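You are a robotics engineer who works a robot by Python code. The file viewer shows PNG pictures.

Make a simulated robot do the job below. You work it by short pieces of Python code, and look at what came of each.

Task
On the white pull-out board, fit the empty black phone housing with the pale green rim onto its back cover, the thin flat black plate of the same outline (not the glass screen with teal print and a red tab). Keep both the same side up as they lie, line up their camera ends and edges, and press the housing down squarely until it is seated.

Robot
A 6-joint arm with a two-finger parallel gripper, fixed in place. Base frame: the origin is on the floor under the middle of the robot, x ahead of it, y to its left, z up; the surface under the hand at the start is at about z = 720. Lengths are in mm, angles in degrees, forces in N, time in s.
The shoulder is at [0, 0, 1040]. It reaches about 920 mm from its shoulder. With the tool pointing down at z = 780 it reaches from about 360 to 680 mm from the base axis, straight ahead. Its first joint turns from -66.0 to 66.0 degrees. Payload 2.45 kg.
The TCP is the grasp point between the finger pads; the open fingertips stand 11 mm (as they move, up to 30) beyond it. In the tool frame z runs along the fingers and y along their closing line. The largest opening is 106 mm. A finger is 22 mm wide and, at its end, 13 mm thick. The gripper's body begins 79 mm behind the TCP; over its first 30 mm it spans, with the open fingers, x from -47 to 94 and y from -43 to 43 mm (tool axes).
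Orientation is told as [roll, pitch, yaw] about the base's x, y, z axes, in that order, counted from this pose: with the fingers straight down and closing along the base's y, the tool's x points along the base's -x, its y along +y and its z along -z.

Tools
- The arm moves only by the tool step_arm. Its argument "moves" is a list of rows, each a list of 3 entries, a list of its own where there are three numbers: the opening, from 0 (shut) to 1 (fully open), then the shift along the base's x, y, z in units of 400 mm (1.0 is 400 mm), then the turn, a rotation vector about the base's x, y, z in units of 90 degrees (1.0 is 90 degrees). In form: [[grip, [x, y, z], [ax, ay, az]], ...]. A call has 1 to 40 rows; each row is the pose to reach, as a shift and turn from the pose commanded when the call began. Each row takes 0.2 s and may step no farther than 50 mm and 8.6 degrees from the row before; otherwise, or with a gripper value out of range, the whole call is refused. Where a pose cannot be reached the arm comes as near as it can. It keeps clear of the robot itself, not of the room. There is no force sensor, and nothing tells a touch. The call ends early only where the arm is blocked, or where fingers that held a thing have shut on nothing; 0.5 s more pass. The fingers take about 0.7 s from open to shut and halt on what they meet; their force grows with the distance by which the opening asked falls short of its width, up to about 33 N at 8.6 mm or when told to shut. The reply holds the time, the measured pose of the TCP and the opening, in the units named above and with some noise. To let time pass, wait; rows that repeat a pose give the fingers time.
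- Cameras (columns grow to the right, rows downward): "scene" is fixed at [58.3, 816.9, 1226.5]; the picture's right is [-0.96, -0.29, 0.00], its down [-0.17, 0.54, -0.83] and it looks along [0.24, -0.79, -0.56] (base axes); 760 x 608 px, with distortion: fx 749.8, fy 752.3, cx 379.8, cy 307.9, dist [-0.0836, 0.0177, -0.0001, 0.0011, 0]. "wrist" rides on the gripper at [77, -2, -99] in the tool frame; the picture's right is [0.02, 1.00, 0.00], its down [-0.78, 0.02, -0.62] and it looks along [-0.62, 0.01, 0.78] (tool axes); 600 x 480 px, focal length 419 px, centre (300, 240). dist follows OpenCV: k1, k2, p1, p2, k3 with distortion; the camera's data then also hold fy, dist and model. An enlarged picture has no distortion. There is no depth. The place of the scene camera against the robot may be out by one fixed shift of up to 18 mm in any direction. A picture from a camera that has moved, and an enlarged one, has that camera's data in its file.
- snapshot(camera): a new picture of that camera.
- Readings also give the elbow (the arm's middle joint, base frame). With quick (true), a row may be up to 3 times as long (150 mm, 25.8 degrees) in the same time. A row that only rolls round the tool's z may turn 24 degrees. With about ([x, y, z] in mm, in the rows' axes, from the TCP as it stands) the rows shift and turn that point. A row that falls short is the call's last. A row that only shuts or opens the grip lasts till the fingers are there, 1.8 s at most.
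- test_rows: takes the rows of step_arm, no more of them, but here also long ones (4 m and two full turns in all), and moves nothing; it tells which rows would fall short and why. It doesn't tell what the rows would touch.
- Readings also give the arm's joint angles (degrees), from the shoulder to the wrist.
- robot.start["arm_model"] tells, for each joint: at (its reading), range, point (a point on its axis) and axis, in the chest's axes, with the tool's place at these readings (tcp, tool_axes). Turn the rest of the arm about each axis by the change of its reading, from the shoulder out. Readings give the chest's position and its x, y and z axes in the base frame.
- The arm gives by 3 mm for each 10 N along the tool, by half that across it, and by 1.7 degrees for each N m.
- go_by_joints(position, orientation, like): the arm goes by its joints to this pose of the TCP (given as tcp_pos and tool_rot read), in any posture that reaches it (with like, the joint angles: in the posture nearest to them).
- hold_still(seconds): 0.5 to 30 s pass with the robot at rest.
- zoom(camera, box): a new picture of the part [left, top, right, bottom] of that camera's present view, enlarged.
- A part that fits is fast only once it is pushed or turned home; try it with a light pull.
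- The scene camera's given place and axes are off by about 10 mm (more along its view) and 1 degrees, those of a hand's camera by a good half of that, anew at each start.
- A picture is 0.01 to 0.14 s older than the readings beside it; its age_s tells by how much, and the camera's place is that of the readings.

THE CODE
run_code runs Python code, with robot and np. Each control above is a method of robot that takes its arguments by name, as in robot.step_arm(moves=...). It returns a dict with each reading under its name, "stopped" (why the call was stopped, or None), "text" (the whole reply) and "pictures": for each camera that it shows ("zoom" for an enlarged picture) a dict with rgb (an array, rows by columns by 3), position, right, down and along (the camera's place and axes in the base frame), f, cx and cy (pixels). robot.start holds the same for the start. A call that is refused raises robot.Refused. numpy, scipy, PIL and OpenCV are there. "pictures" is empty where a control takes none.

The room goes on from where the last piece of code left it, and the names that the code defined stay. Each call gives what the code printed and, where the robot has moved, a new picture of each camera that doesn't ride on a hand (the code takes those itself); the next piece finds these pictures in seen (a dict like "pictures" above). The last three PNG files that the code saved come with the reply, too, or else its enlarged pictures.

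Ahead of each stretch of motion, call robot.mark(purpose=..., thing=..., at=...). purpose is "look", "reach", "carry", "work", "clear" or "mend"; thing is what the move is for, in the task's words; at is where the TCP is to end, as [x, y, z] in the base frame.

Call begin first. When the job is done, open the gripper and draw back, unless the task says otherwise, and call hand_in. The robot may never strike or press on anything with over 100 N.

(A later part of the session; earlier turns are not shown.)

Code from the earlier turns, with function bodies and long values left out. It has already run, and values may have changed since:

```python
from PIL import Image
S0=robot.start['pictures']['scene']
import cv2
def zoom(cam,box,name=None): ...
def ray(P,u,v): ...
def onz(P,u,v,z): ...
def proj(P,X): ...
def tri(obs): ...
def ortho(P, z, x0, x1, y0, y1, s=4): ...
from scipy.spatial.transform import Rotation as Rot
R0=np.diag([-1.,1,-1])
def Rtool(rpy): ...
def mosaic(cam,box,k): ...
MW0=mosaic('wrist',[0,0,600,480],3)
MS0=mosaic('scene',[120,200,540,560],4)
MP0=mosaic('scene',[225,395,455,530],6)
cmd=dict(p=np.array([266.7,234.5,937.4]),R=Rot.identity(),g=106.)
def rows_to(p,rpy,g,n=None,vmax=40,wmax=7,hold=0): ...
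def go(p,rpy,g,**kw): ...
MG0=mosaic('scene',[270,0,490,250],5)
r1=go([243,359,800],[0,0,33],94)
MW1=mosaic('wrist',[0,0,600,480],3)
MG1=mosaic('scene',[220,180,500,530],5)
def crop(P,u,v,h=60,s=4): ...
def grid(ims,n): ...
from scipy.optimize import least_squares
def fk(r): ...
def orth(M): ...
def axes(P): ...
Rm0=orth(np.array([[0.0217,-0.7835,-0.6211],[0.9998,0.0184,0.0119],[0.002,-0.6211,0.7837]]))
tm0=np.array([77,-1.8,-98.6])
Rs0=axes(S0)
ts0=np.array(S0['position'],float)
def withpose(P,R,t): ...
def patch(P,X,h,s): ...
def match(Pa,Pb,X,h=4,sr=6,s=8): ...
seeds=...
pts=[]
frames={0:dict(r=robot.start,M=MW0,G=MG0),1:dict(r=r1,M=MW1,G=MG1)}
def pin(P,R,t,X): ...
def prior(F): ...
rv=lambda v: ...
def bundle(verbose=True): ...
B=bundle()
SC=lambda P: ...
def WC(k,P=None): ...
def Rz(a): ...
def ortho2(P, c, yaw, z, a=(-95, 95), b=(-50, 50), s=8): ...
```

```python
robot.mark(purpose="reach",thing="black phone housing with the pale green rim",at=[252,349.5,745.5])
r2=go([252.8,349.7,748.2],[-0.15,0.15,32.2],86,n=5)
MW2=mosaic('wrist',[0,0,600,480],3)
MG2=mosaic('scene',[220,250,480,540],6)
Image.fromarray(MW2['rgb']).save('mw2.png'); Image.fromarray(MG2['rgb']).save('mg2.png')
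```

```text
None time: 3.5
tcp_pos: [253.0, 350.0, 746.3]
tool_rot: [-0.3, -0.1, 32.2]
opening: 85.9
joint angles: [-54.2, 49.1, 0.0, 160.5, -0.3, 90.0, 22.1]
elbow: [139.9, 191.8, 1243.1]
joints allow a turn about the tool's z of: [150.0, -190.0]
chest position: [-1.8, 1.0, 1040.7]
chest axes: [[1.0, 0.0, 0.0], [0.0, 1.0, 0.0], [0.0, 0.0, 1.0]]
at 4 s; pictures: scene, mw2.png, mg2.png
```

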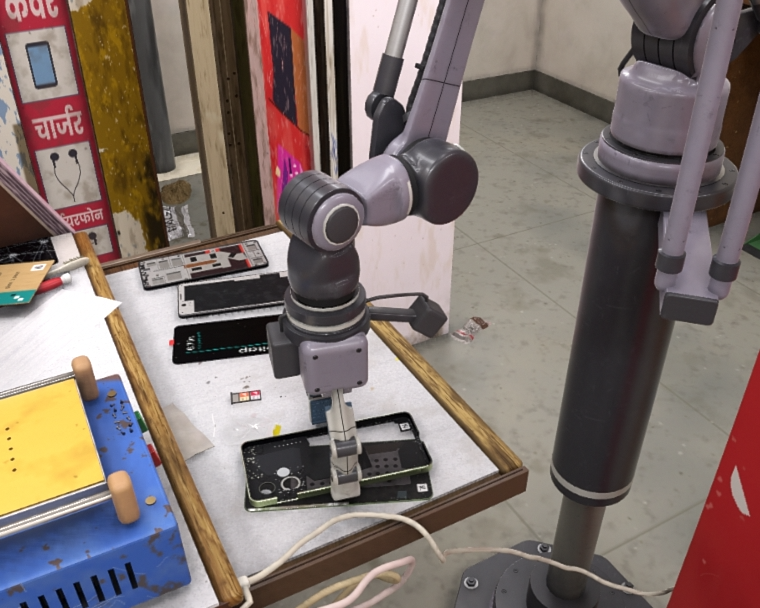

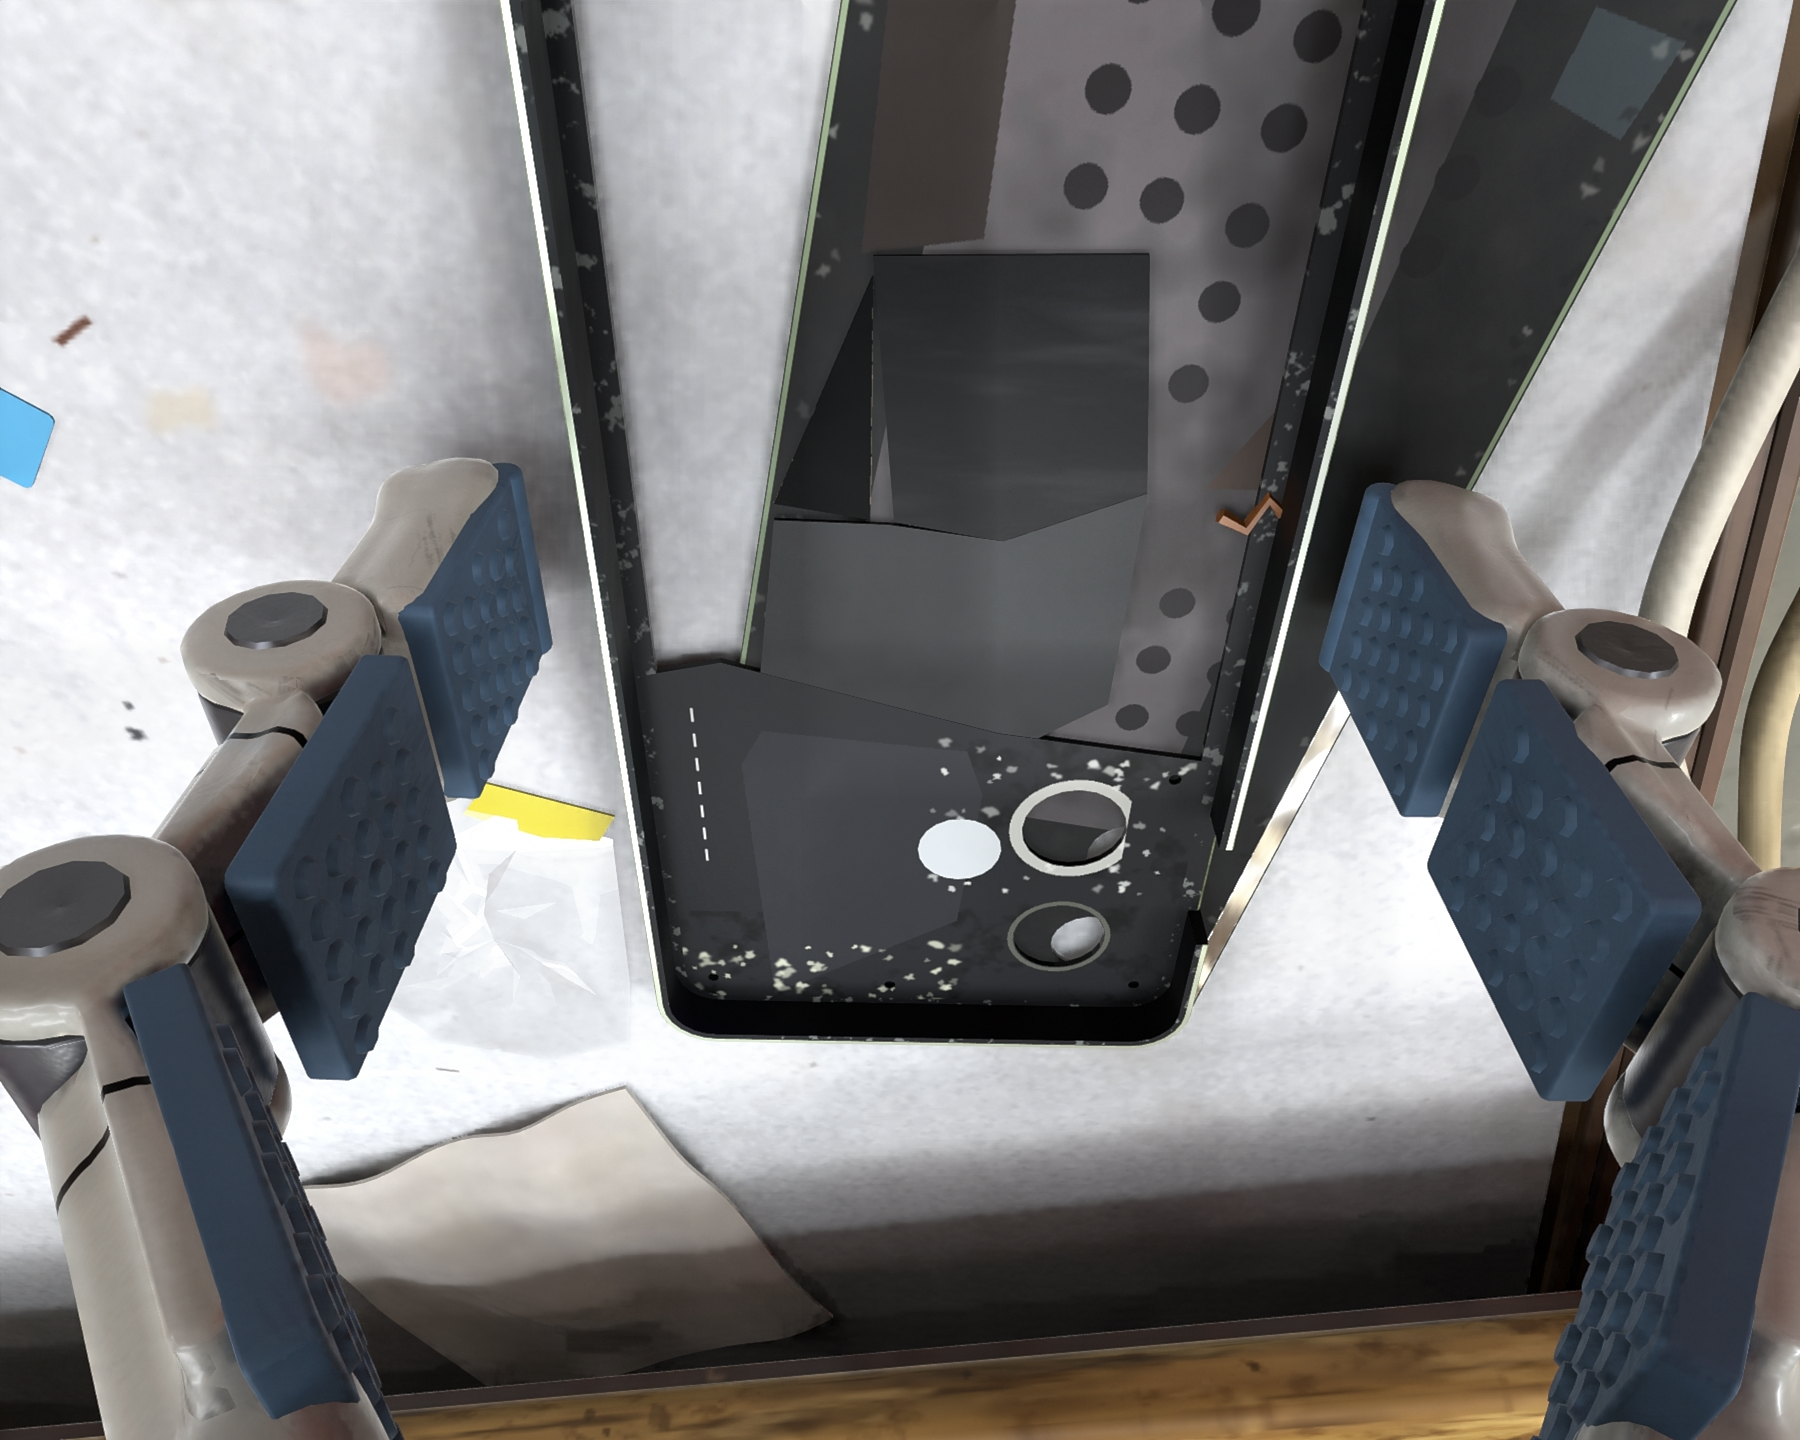

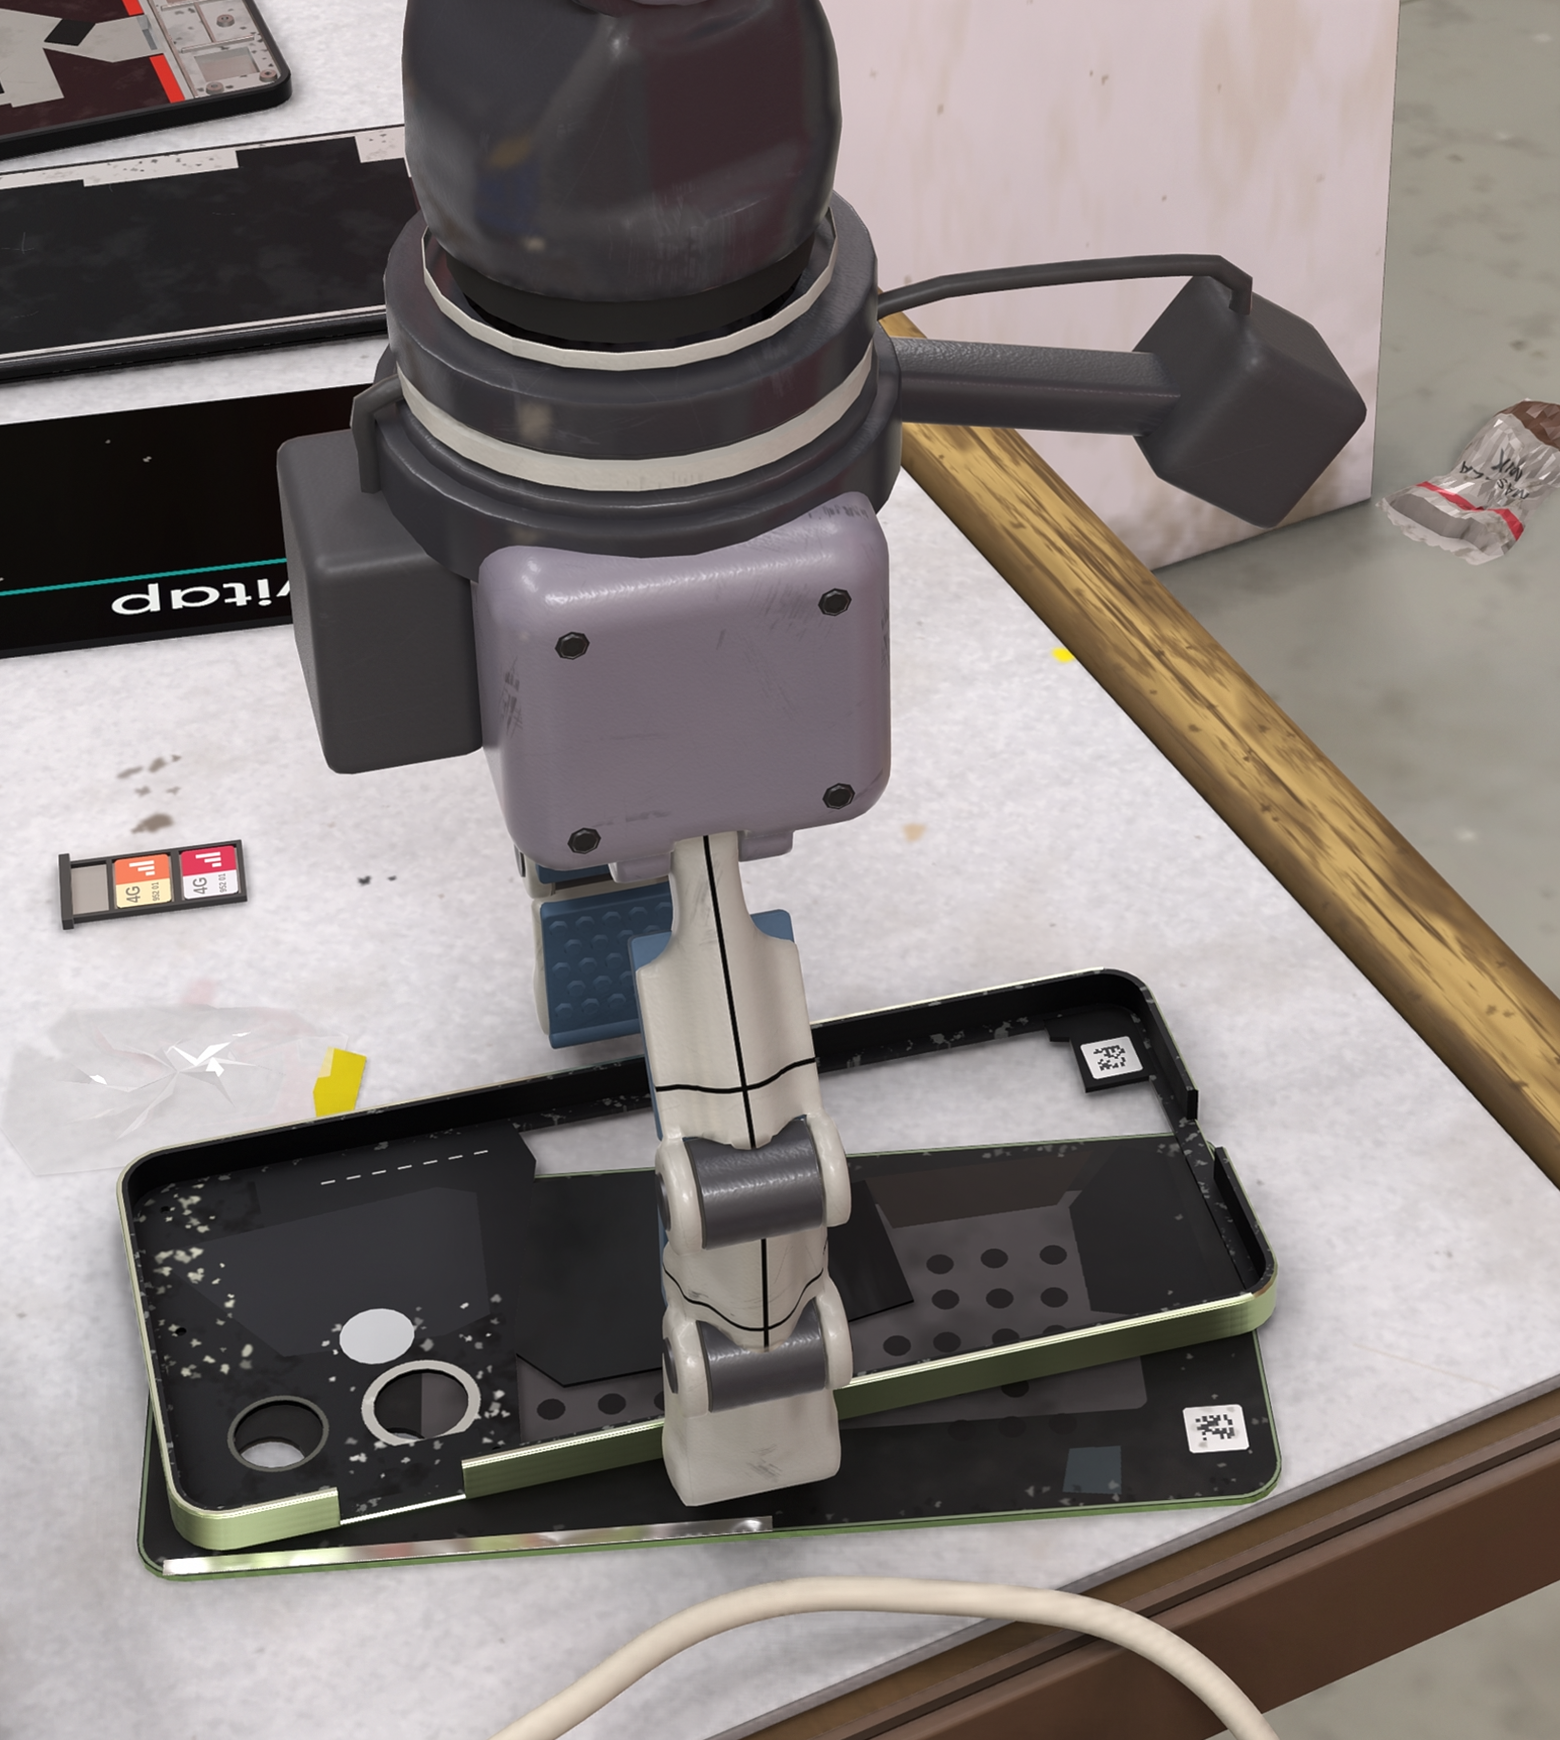

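```python
frames[2]=dict(r=r2,M=MW2,G=MG2,tips={(1,-1):(521,470),(-1,-1):(552,642),(1,1):(1366,490),(-1,1):(1320,659)},stips={(-1,-1):(551,1042)},
 screws={(-1,0):(571.5,645.5),(1,0):(835,602),(-1,1):(584,840),(1,1):(838,795.5)})
def addobs(k,groups='bhc',sr=2.5):
    R,p=prior(frames[k]); P=withpose(frames[k]['M'],R@B['Rm'],p+R@B['tm']); n=0
    for q,X in zip(pts,B['X']):
        q['X']=X
        if q['g'] not in groups: continue
        m=match(SC(MS0),P,X,q['h'],sr)
        if m and m[1]>.9: q['o'][k]=m[0]; n+=1
    print(n,'matches')
addobs(2); B=bundle()
print('slot top', tri([(SC(MP0),433,594),(WC(1),1068.5,649),(WC(2),1229,849)]))
R,p,e,_=B['F'][2]; yaw=Rot.from_matrix(R@R0).as_euler('xyz',degrees=True)[2]
Image.fromarray(np.vstack([ortho2(SC(MG2),p,yaw,B['zc']+7.6),ortho2(WC(2),p,yaw,B['zc']+7.6)])).save('o1.png')
```

```text
20 matches
0 tip [-0.44 -1.45];0 tip [-0.92  1.06];0 tip [ 0.88 -1.25];0 tip [-1.54  0.99];0 stip [-0.18 -1.06];0 stip [-3.83  1.23];0 scr [0.18 0.03];0 scr [-0.14  0.07];0 scr [ 0.16 -0.2 ];0 scr [ 0.28 -0.21];1 tip [-1.03  0.67];1 tip [-0.69  0.65];1 tip [0.94 0.5 ];1 tip [-0.7   0.89];1 stip [3.54 2.04];1 scr [-0.06  0.02];1 scr [-0.24 -0.08];1 scr [0.  0.1];1 scr [ 0.21 -0.41];2 tip [-0.79  0.57];2 tip [-0.75  2.61];2 tip [-0.05  0.24];2 tip [-2.08  2.1 ];2 stip [3.21 2.6 ];2 scr [0.14 0.14];2 scr [-0.56 -0.19];2 scr [-0.07  0.58];2 scr [0.58 0.14];
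cost 12.949631046715186 326 151
scene [-0.21 -0.33 -0.31  9.53 -8.81 -7.87] [0.1  0.07 0.11 1.21 1.49 1.6 ]
mount [ 0.05  0.31 -0.14 -6.54 -3.89  1.54] [0.13 0.08 0.1  0.22 0.37 0.57]
zb zc w scr [ 718.59  719.9    10.73   17.06   39.45 -124.73  -92.66] [0.79 0.78 0.1  0.06 0.48 0.68 0.65]
0 [267.31 234.35 936.51] [ 0.08 -0.11  0.02] ext 10.97 [-0.07 -0.01  0.    0.07  0.19 -0.25]
1 [241.96 358.93 797.43] [ 0.16 -0.23 33.18] ext 16.95 [ 0.02 -0.02 -0.   -0.34  0.23  0.34]
2 [253.44 350.08 746.34] [-0.24 -0.12 32.18] ext 20.2 [-0.01  0.04  0.    0.23 -0.4  -0.06]
slot top (array([266.91, 404.13, 727.29]), [0.2, 0.1, 0.11])
at 4 s; pictures: o1.png
```

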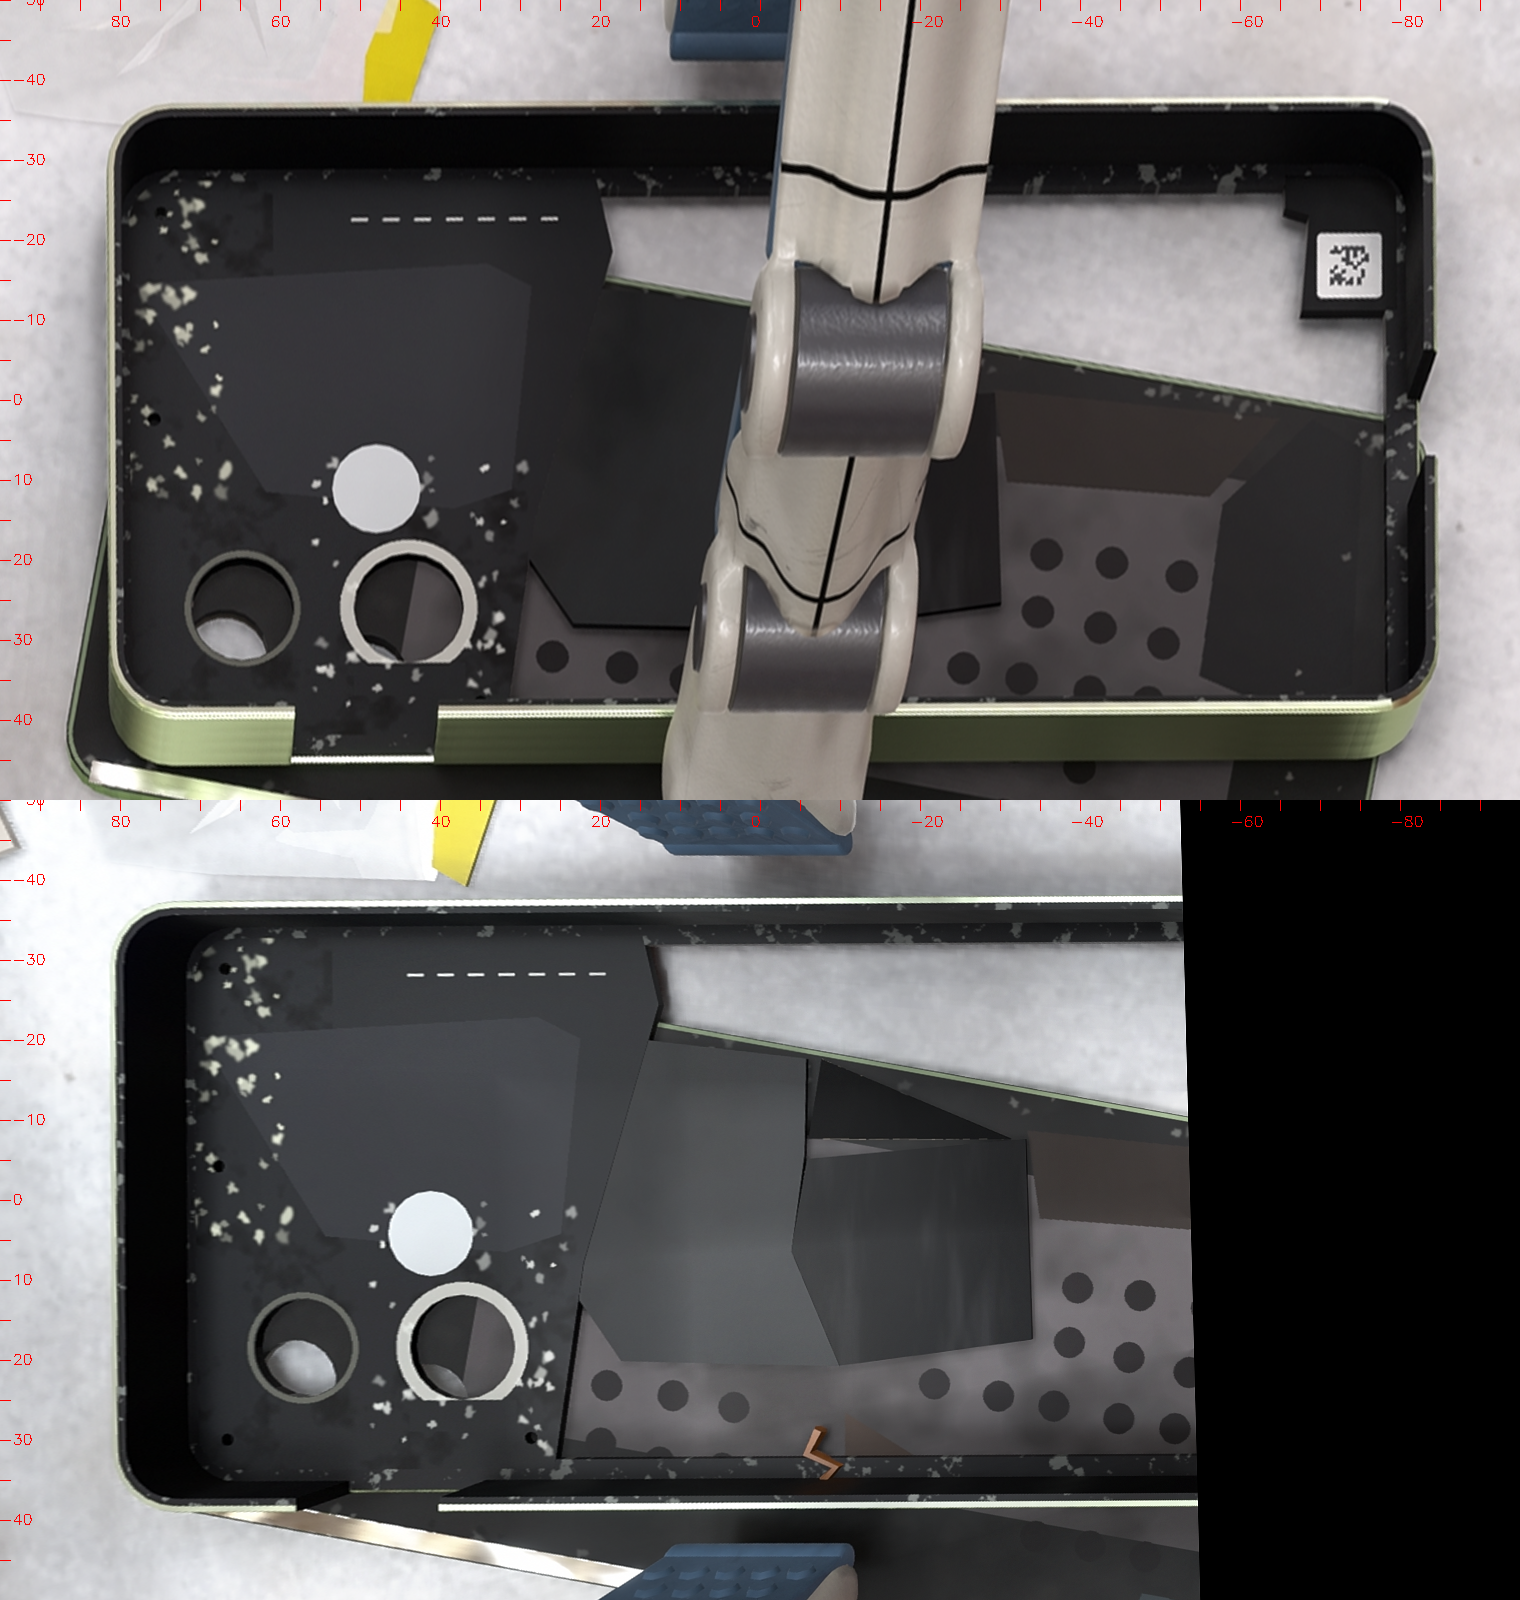

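```python
robot.mark(purpose="reach",thing="black phone housing with the pale green rim",at=[252.2,349.7,745.8])
tgt=cmd['p']+Rz(32.3)@[-1.2,0.4,-0.6]; rpy=[0.0,0.2,32.45]
a=rows_to(tgt,rpy,81,n=1)[0]; b=[66/106]+a[1:]
r3=robot.step_arm(moves=[a,b]); cmd.update(p=tgt,R=Rot.from_euler('xyz',rpy,degrees=True),g=66); print(r3['stopped'],r3['text'])
MW3=mosaic('wrist',[0,0,600,480],3)
MG3=mosaic('scene',[220,250,480,540],6)
Image.fromarray(MW3['rgb']).save('mw.png'); Image.fromarray(MG3['rgb']).save('mg.png')
```

```text
None time: 4.2
tcp_pos: [251.8, 349.8, 747.2]
tool_rot: [0.1, 0.0, 32.5]
opening: 76.5
joint angles: [-54.1, 49.0, 0.0, 160.7, 0.1, 89.9, 21.7]
elbow: [141.3, 189.5, 1244.2]
joints allow a turn about the tool's z of: [150.0, -190.0]
chest position: [-1.8, 1.0, 1040.7]
chest axes: [[1.0, 0.0, 0.0], [0.0, 1.0, 0.0], [0.0, 0.0, 1.0]]
at 4 s; pictures: scene, mw.png, mg.png
```

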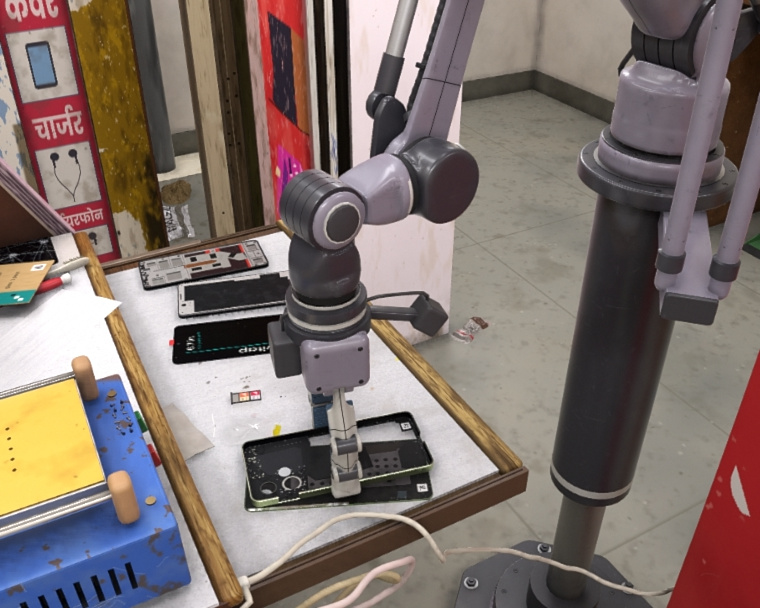

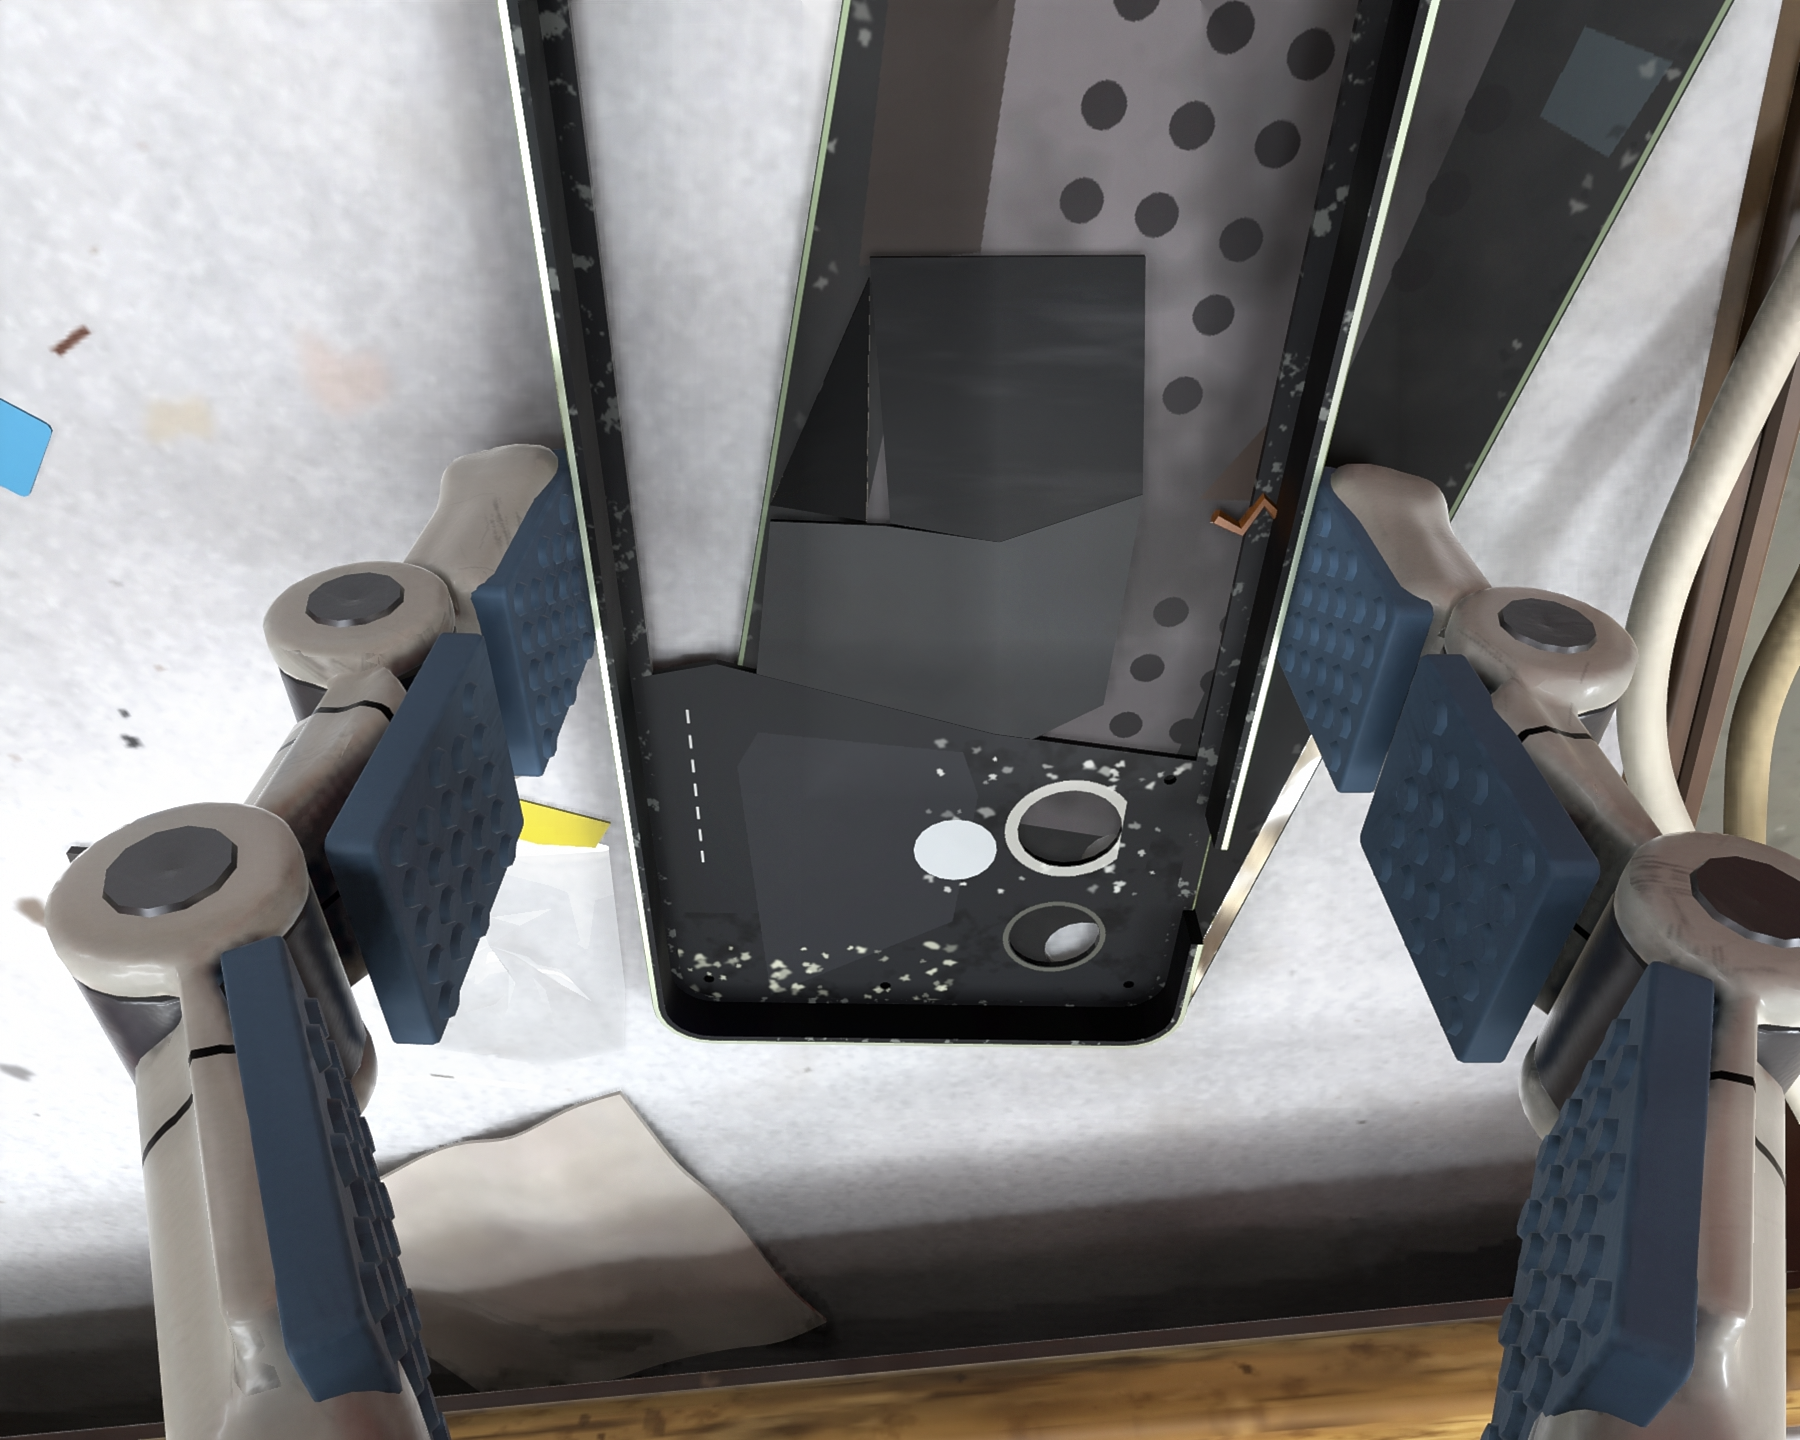

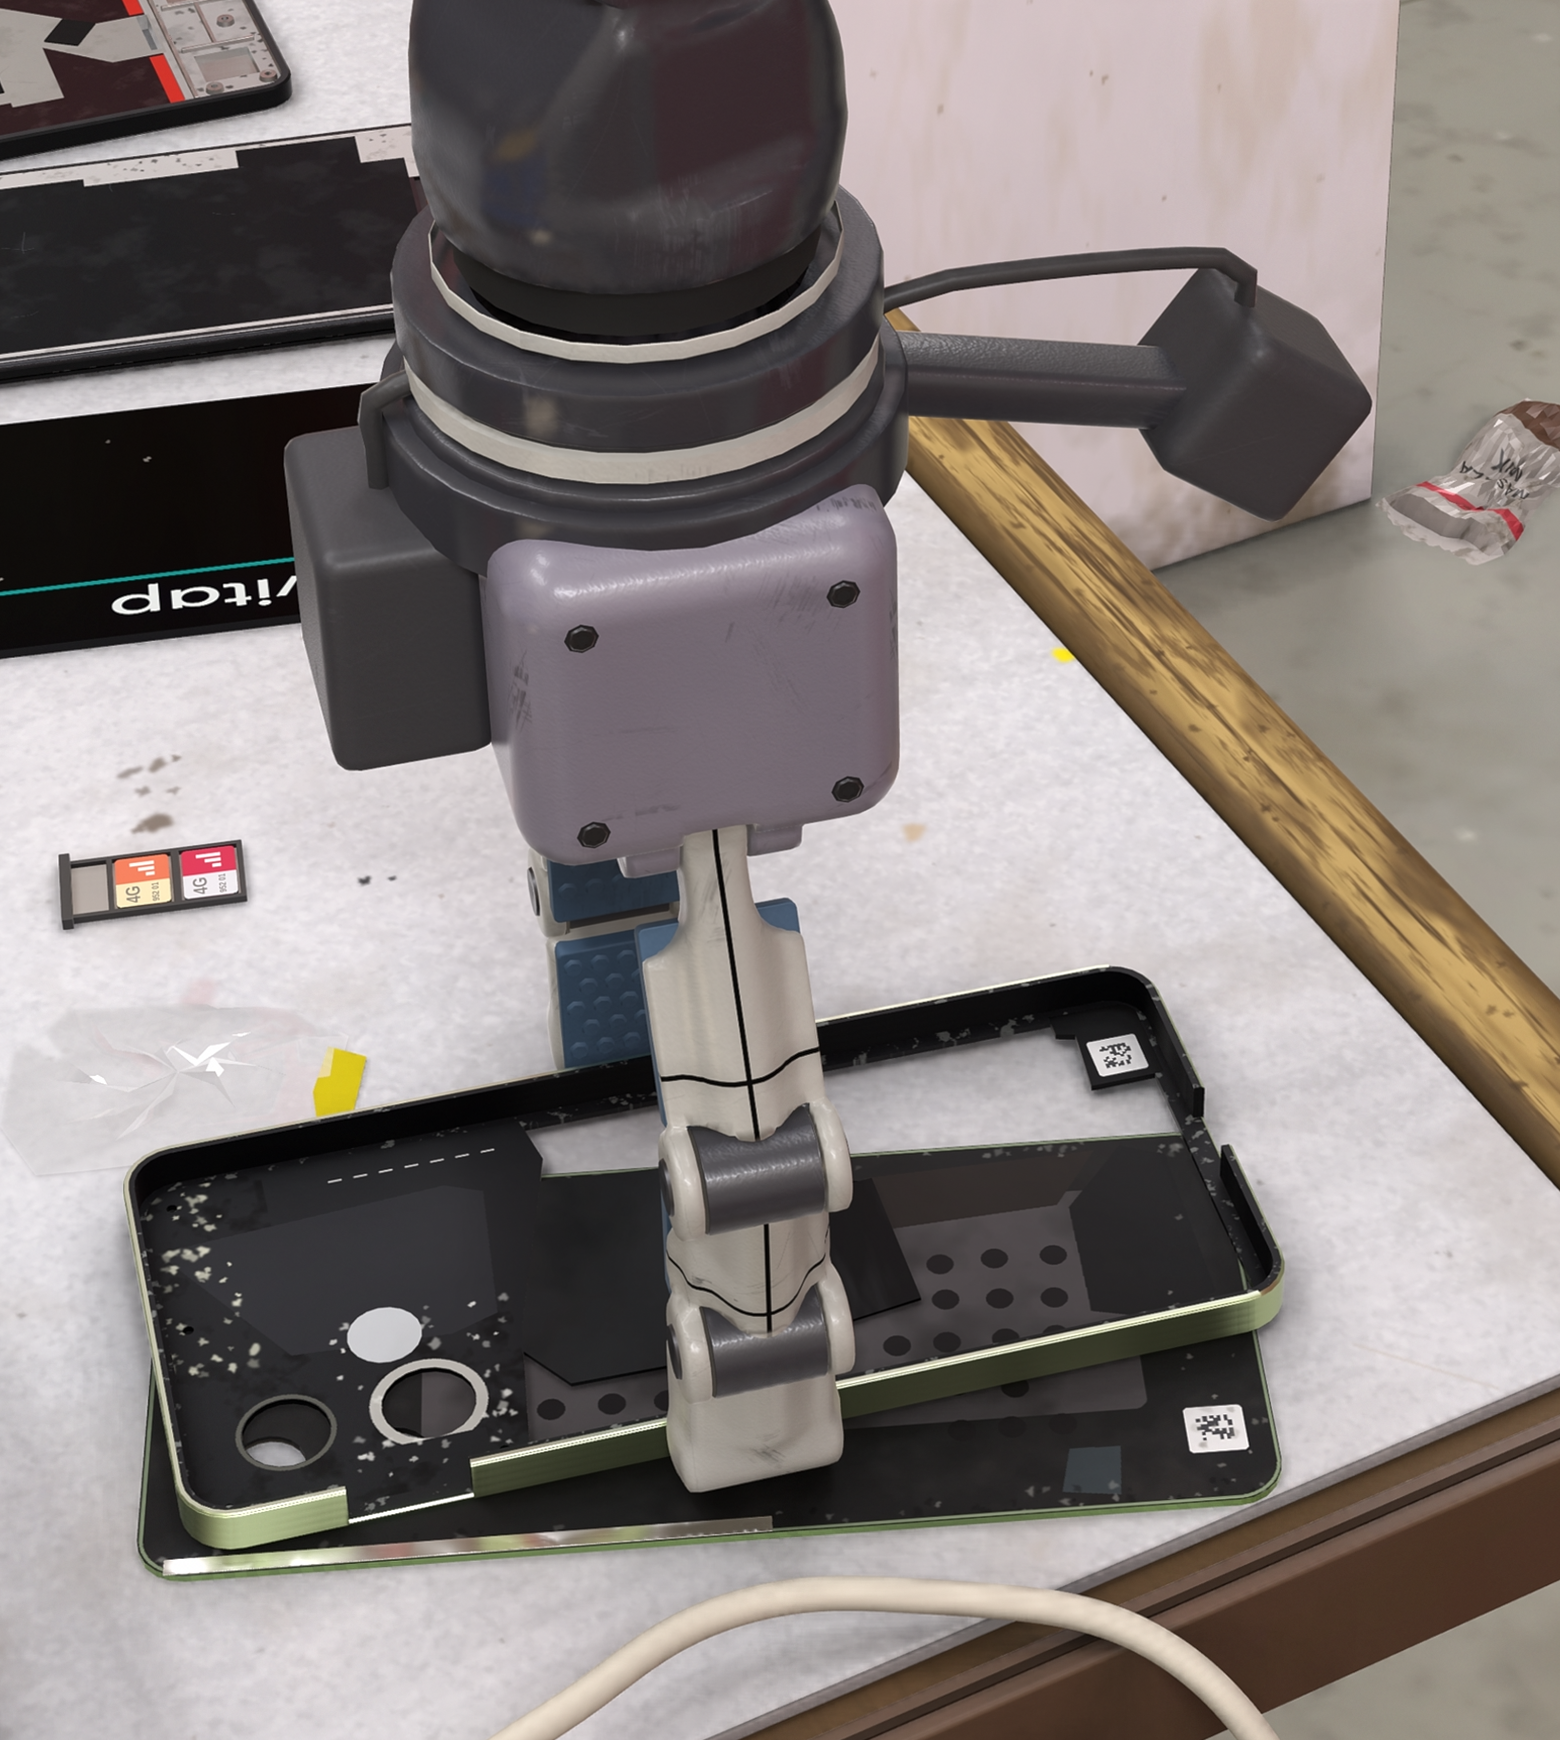

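```python
from scipy.ndimage import map_coordinates, gaussian_filter1d
def edge(P,c,yaw,z,side,t,nom,w=2.0,half=3):
    # outermost dark->bright silhouette across the edge; side: axis index, sign
    ax,sg=side; s=np.arange(-w,w,.02); prof=0
    for dt in np.linspace(-half,half,25):
        L=np.zeros((len(s),3)); L[:,ax]=sg*(nom+s); L[:,1-ax]=t+dt
        uv=proj(P,L@Rz(yaw).T+[c[0],c[1],z]); prof=prof+map_coordinates(P['rgb'][...,2].astype(float),[uv[:,1],uv[:,0]],order=1)/25
    g=gaussian_filter1d(prof,3,order=1); i=g.argmax(); return round(float(sg*(nom+s[i])),2)
zc=B['zc']; cc=(244.2,365.4); cy=22.07
print('cover far S',[edge(SC(MP0),cc,cy,zc,(1,-1),t,37.6) for t in (20,0,-20,-40,-65)])
print('cover near S bottom',[edge(SC(MP0),cc,cy,B['zb'],(1,1),t,37.6) for t in (65,30,0,-30,-65)])
print('cover far W',[edge(WC(2),cc,cy,zc,(1,-1),t,37.6) for t in (20,0,-20,-40)])
print('cover near W',[edge(WC(2),cc,cy,zc,(1,1),t,37.6) for t in (-20,-40,-55)])
print('cover cam end',[edge(SC(MP0),cc,cy,zc,(0,1),t,82.5) for t in (10,18,26)],'other',[edge(SC(MP0),cc,cy,zc,(0,-1),t,82.5) for t in (12,19,26)])
hc=(251.9,349.6); hy=32.45
for zt in (726.6,727.3):
  print(zt,'h far S',[edge(SC(MP0),hc,hy,zt,(1,-1),t,37.6) for t in (65,30,0,-30,-65)])
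  print('h far W',[edge(WC(2),hc,hy,zt,(1,-1),t,37.6) for t in (65,30,0,-30,-45)])
  print('h near W',[edge(WC(2),hc,hy,zt,(1,1),t,37.6) for t in (30,0,-30,-45)])
  print('h cam end',[edge(SC(MP0),hc,hy,zt,(0,1),t,82.5) for t in (-25,0,25)],[edge(WC(2),hc,hy,zt,(0,1),t,82.5,w=2.5) for t in (-25,0,25)],'other',[edge(SC(MP0),hc,hy,zt,(0,-1),t,82.5) for t in (-25,-12,15,25)])
Image.fromarray(np.vstack([ortho2(SC(MP0),hc,hy,727.0,s=9),ortho2(SC(MP0),cc,cy,zc,s=9)])).save('o1.png')
```

```text
cover far S [-36.8, -36.78, -37.48, -36.74, -36.7]
cover near S bottom [37.64, 37.68, 37.68, 35.82, 35.88]
cover far W [-36.88, -37.58, -36.86, -36.84]
cover near W [37.76, 37.78, 37.8]
cover cam end [82.24, 82.28, 82.3] other [-82.36, -82.36, -82.36]
726.6 h far S [-38.18, -38.22, -38.2, -38.28, -38.28]
h far W [-37.62, -37.64, -37.7, -37.76, -37.78]
h near W [37.7, 37.66, 37.64, 37.64]
h cam end [82.22, 82.18, 82.16] [83.24, 83.26, 83.28] other [-82.92, -82.96, -82.98, -83.0]
727.3 h far S [-37.44, -37.46, -37.46, -37.54, -37.54]
h far W [-37.42, -37.46, -37.5, -37.56, -37.58]
h near W [37.44, 37.4, 37.38, 37.38]
h cam end [82.24, 82.2, 82.18] [82.34, 82.34, 82.38] other [-82.68, -82.7, -82.74, -82.74]
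at 4 s; pictures: o1.png
```

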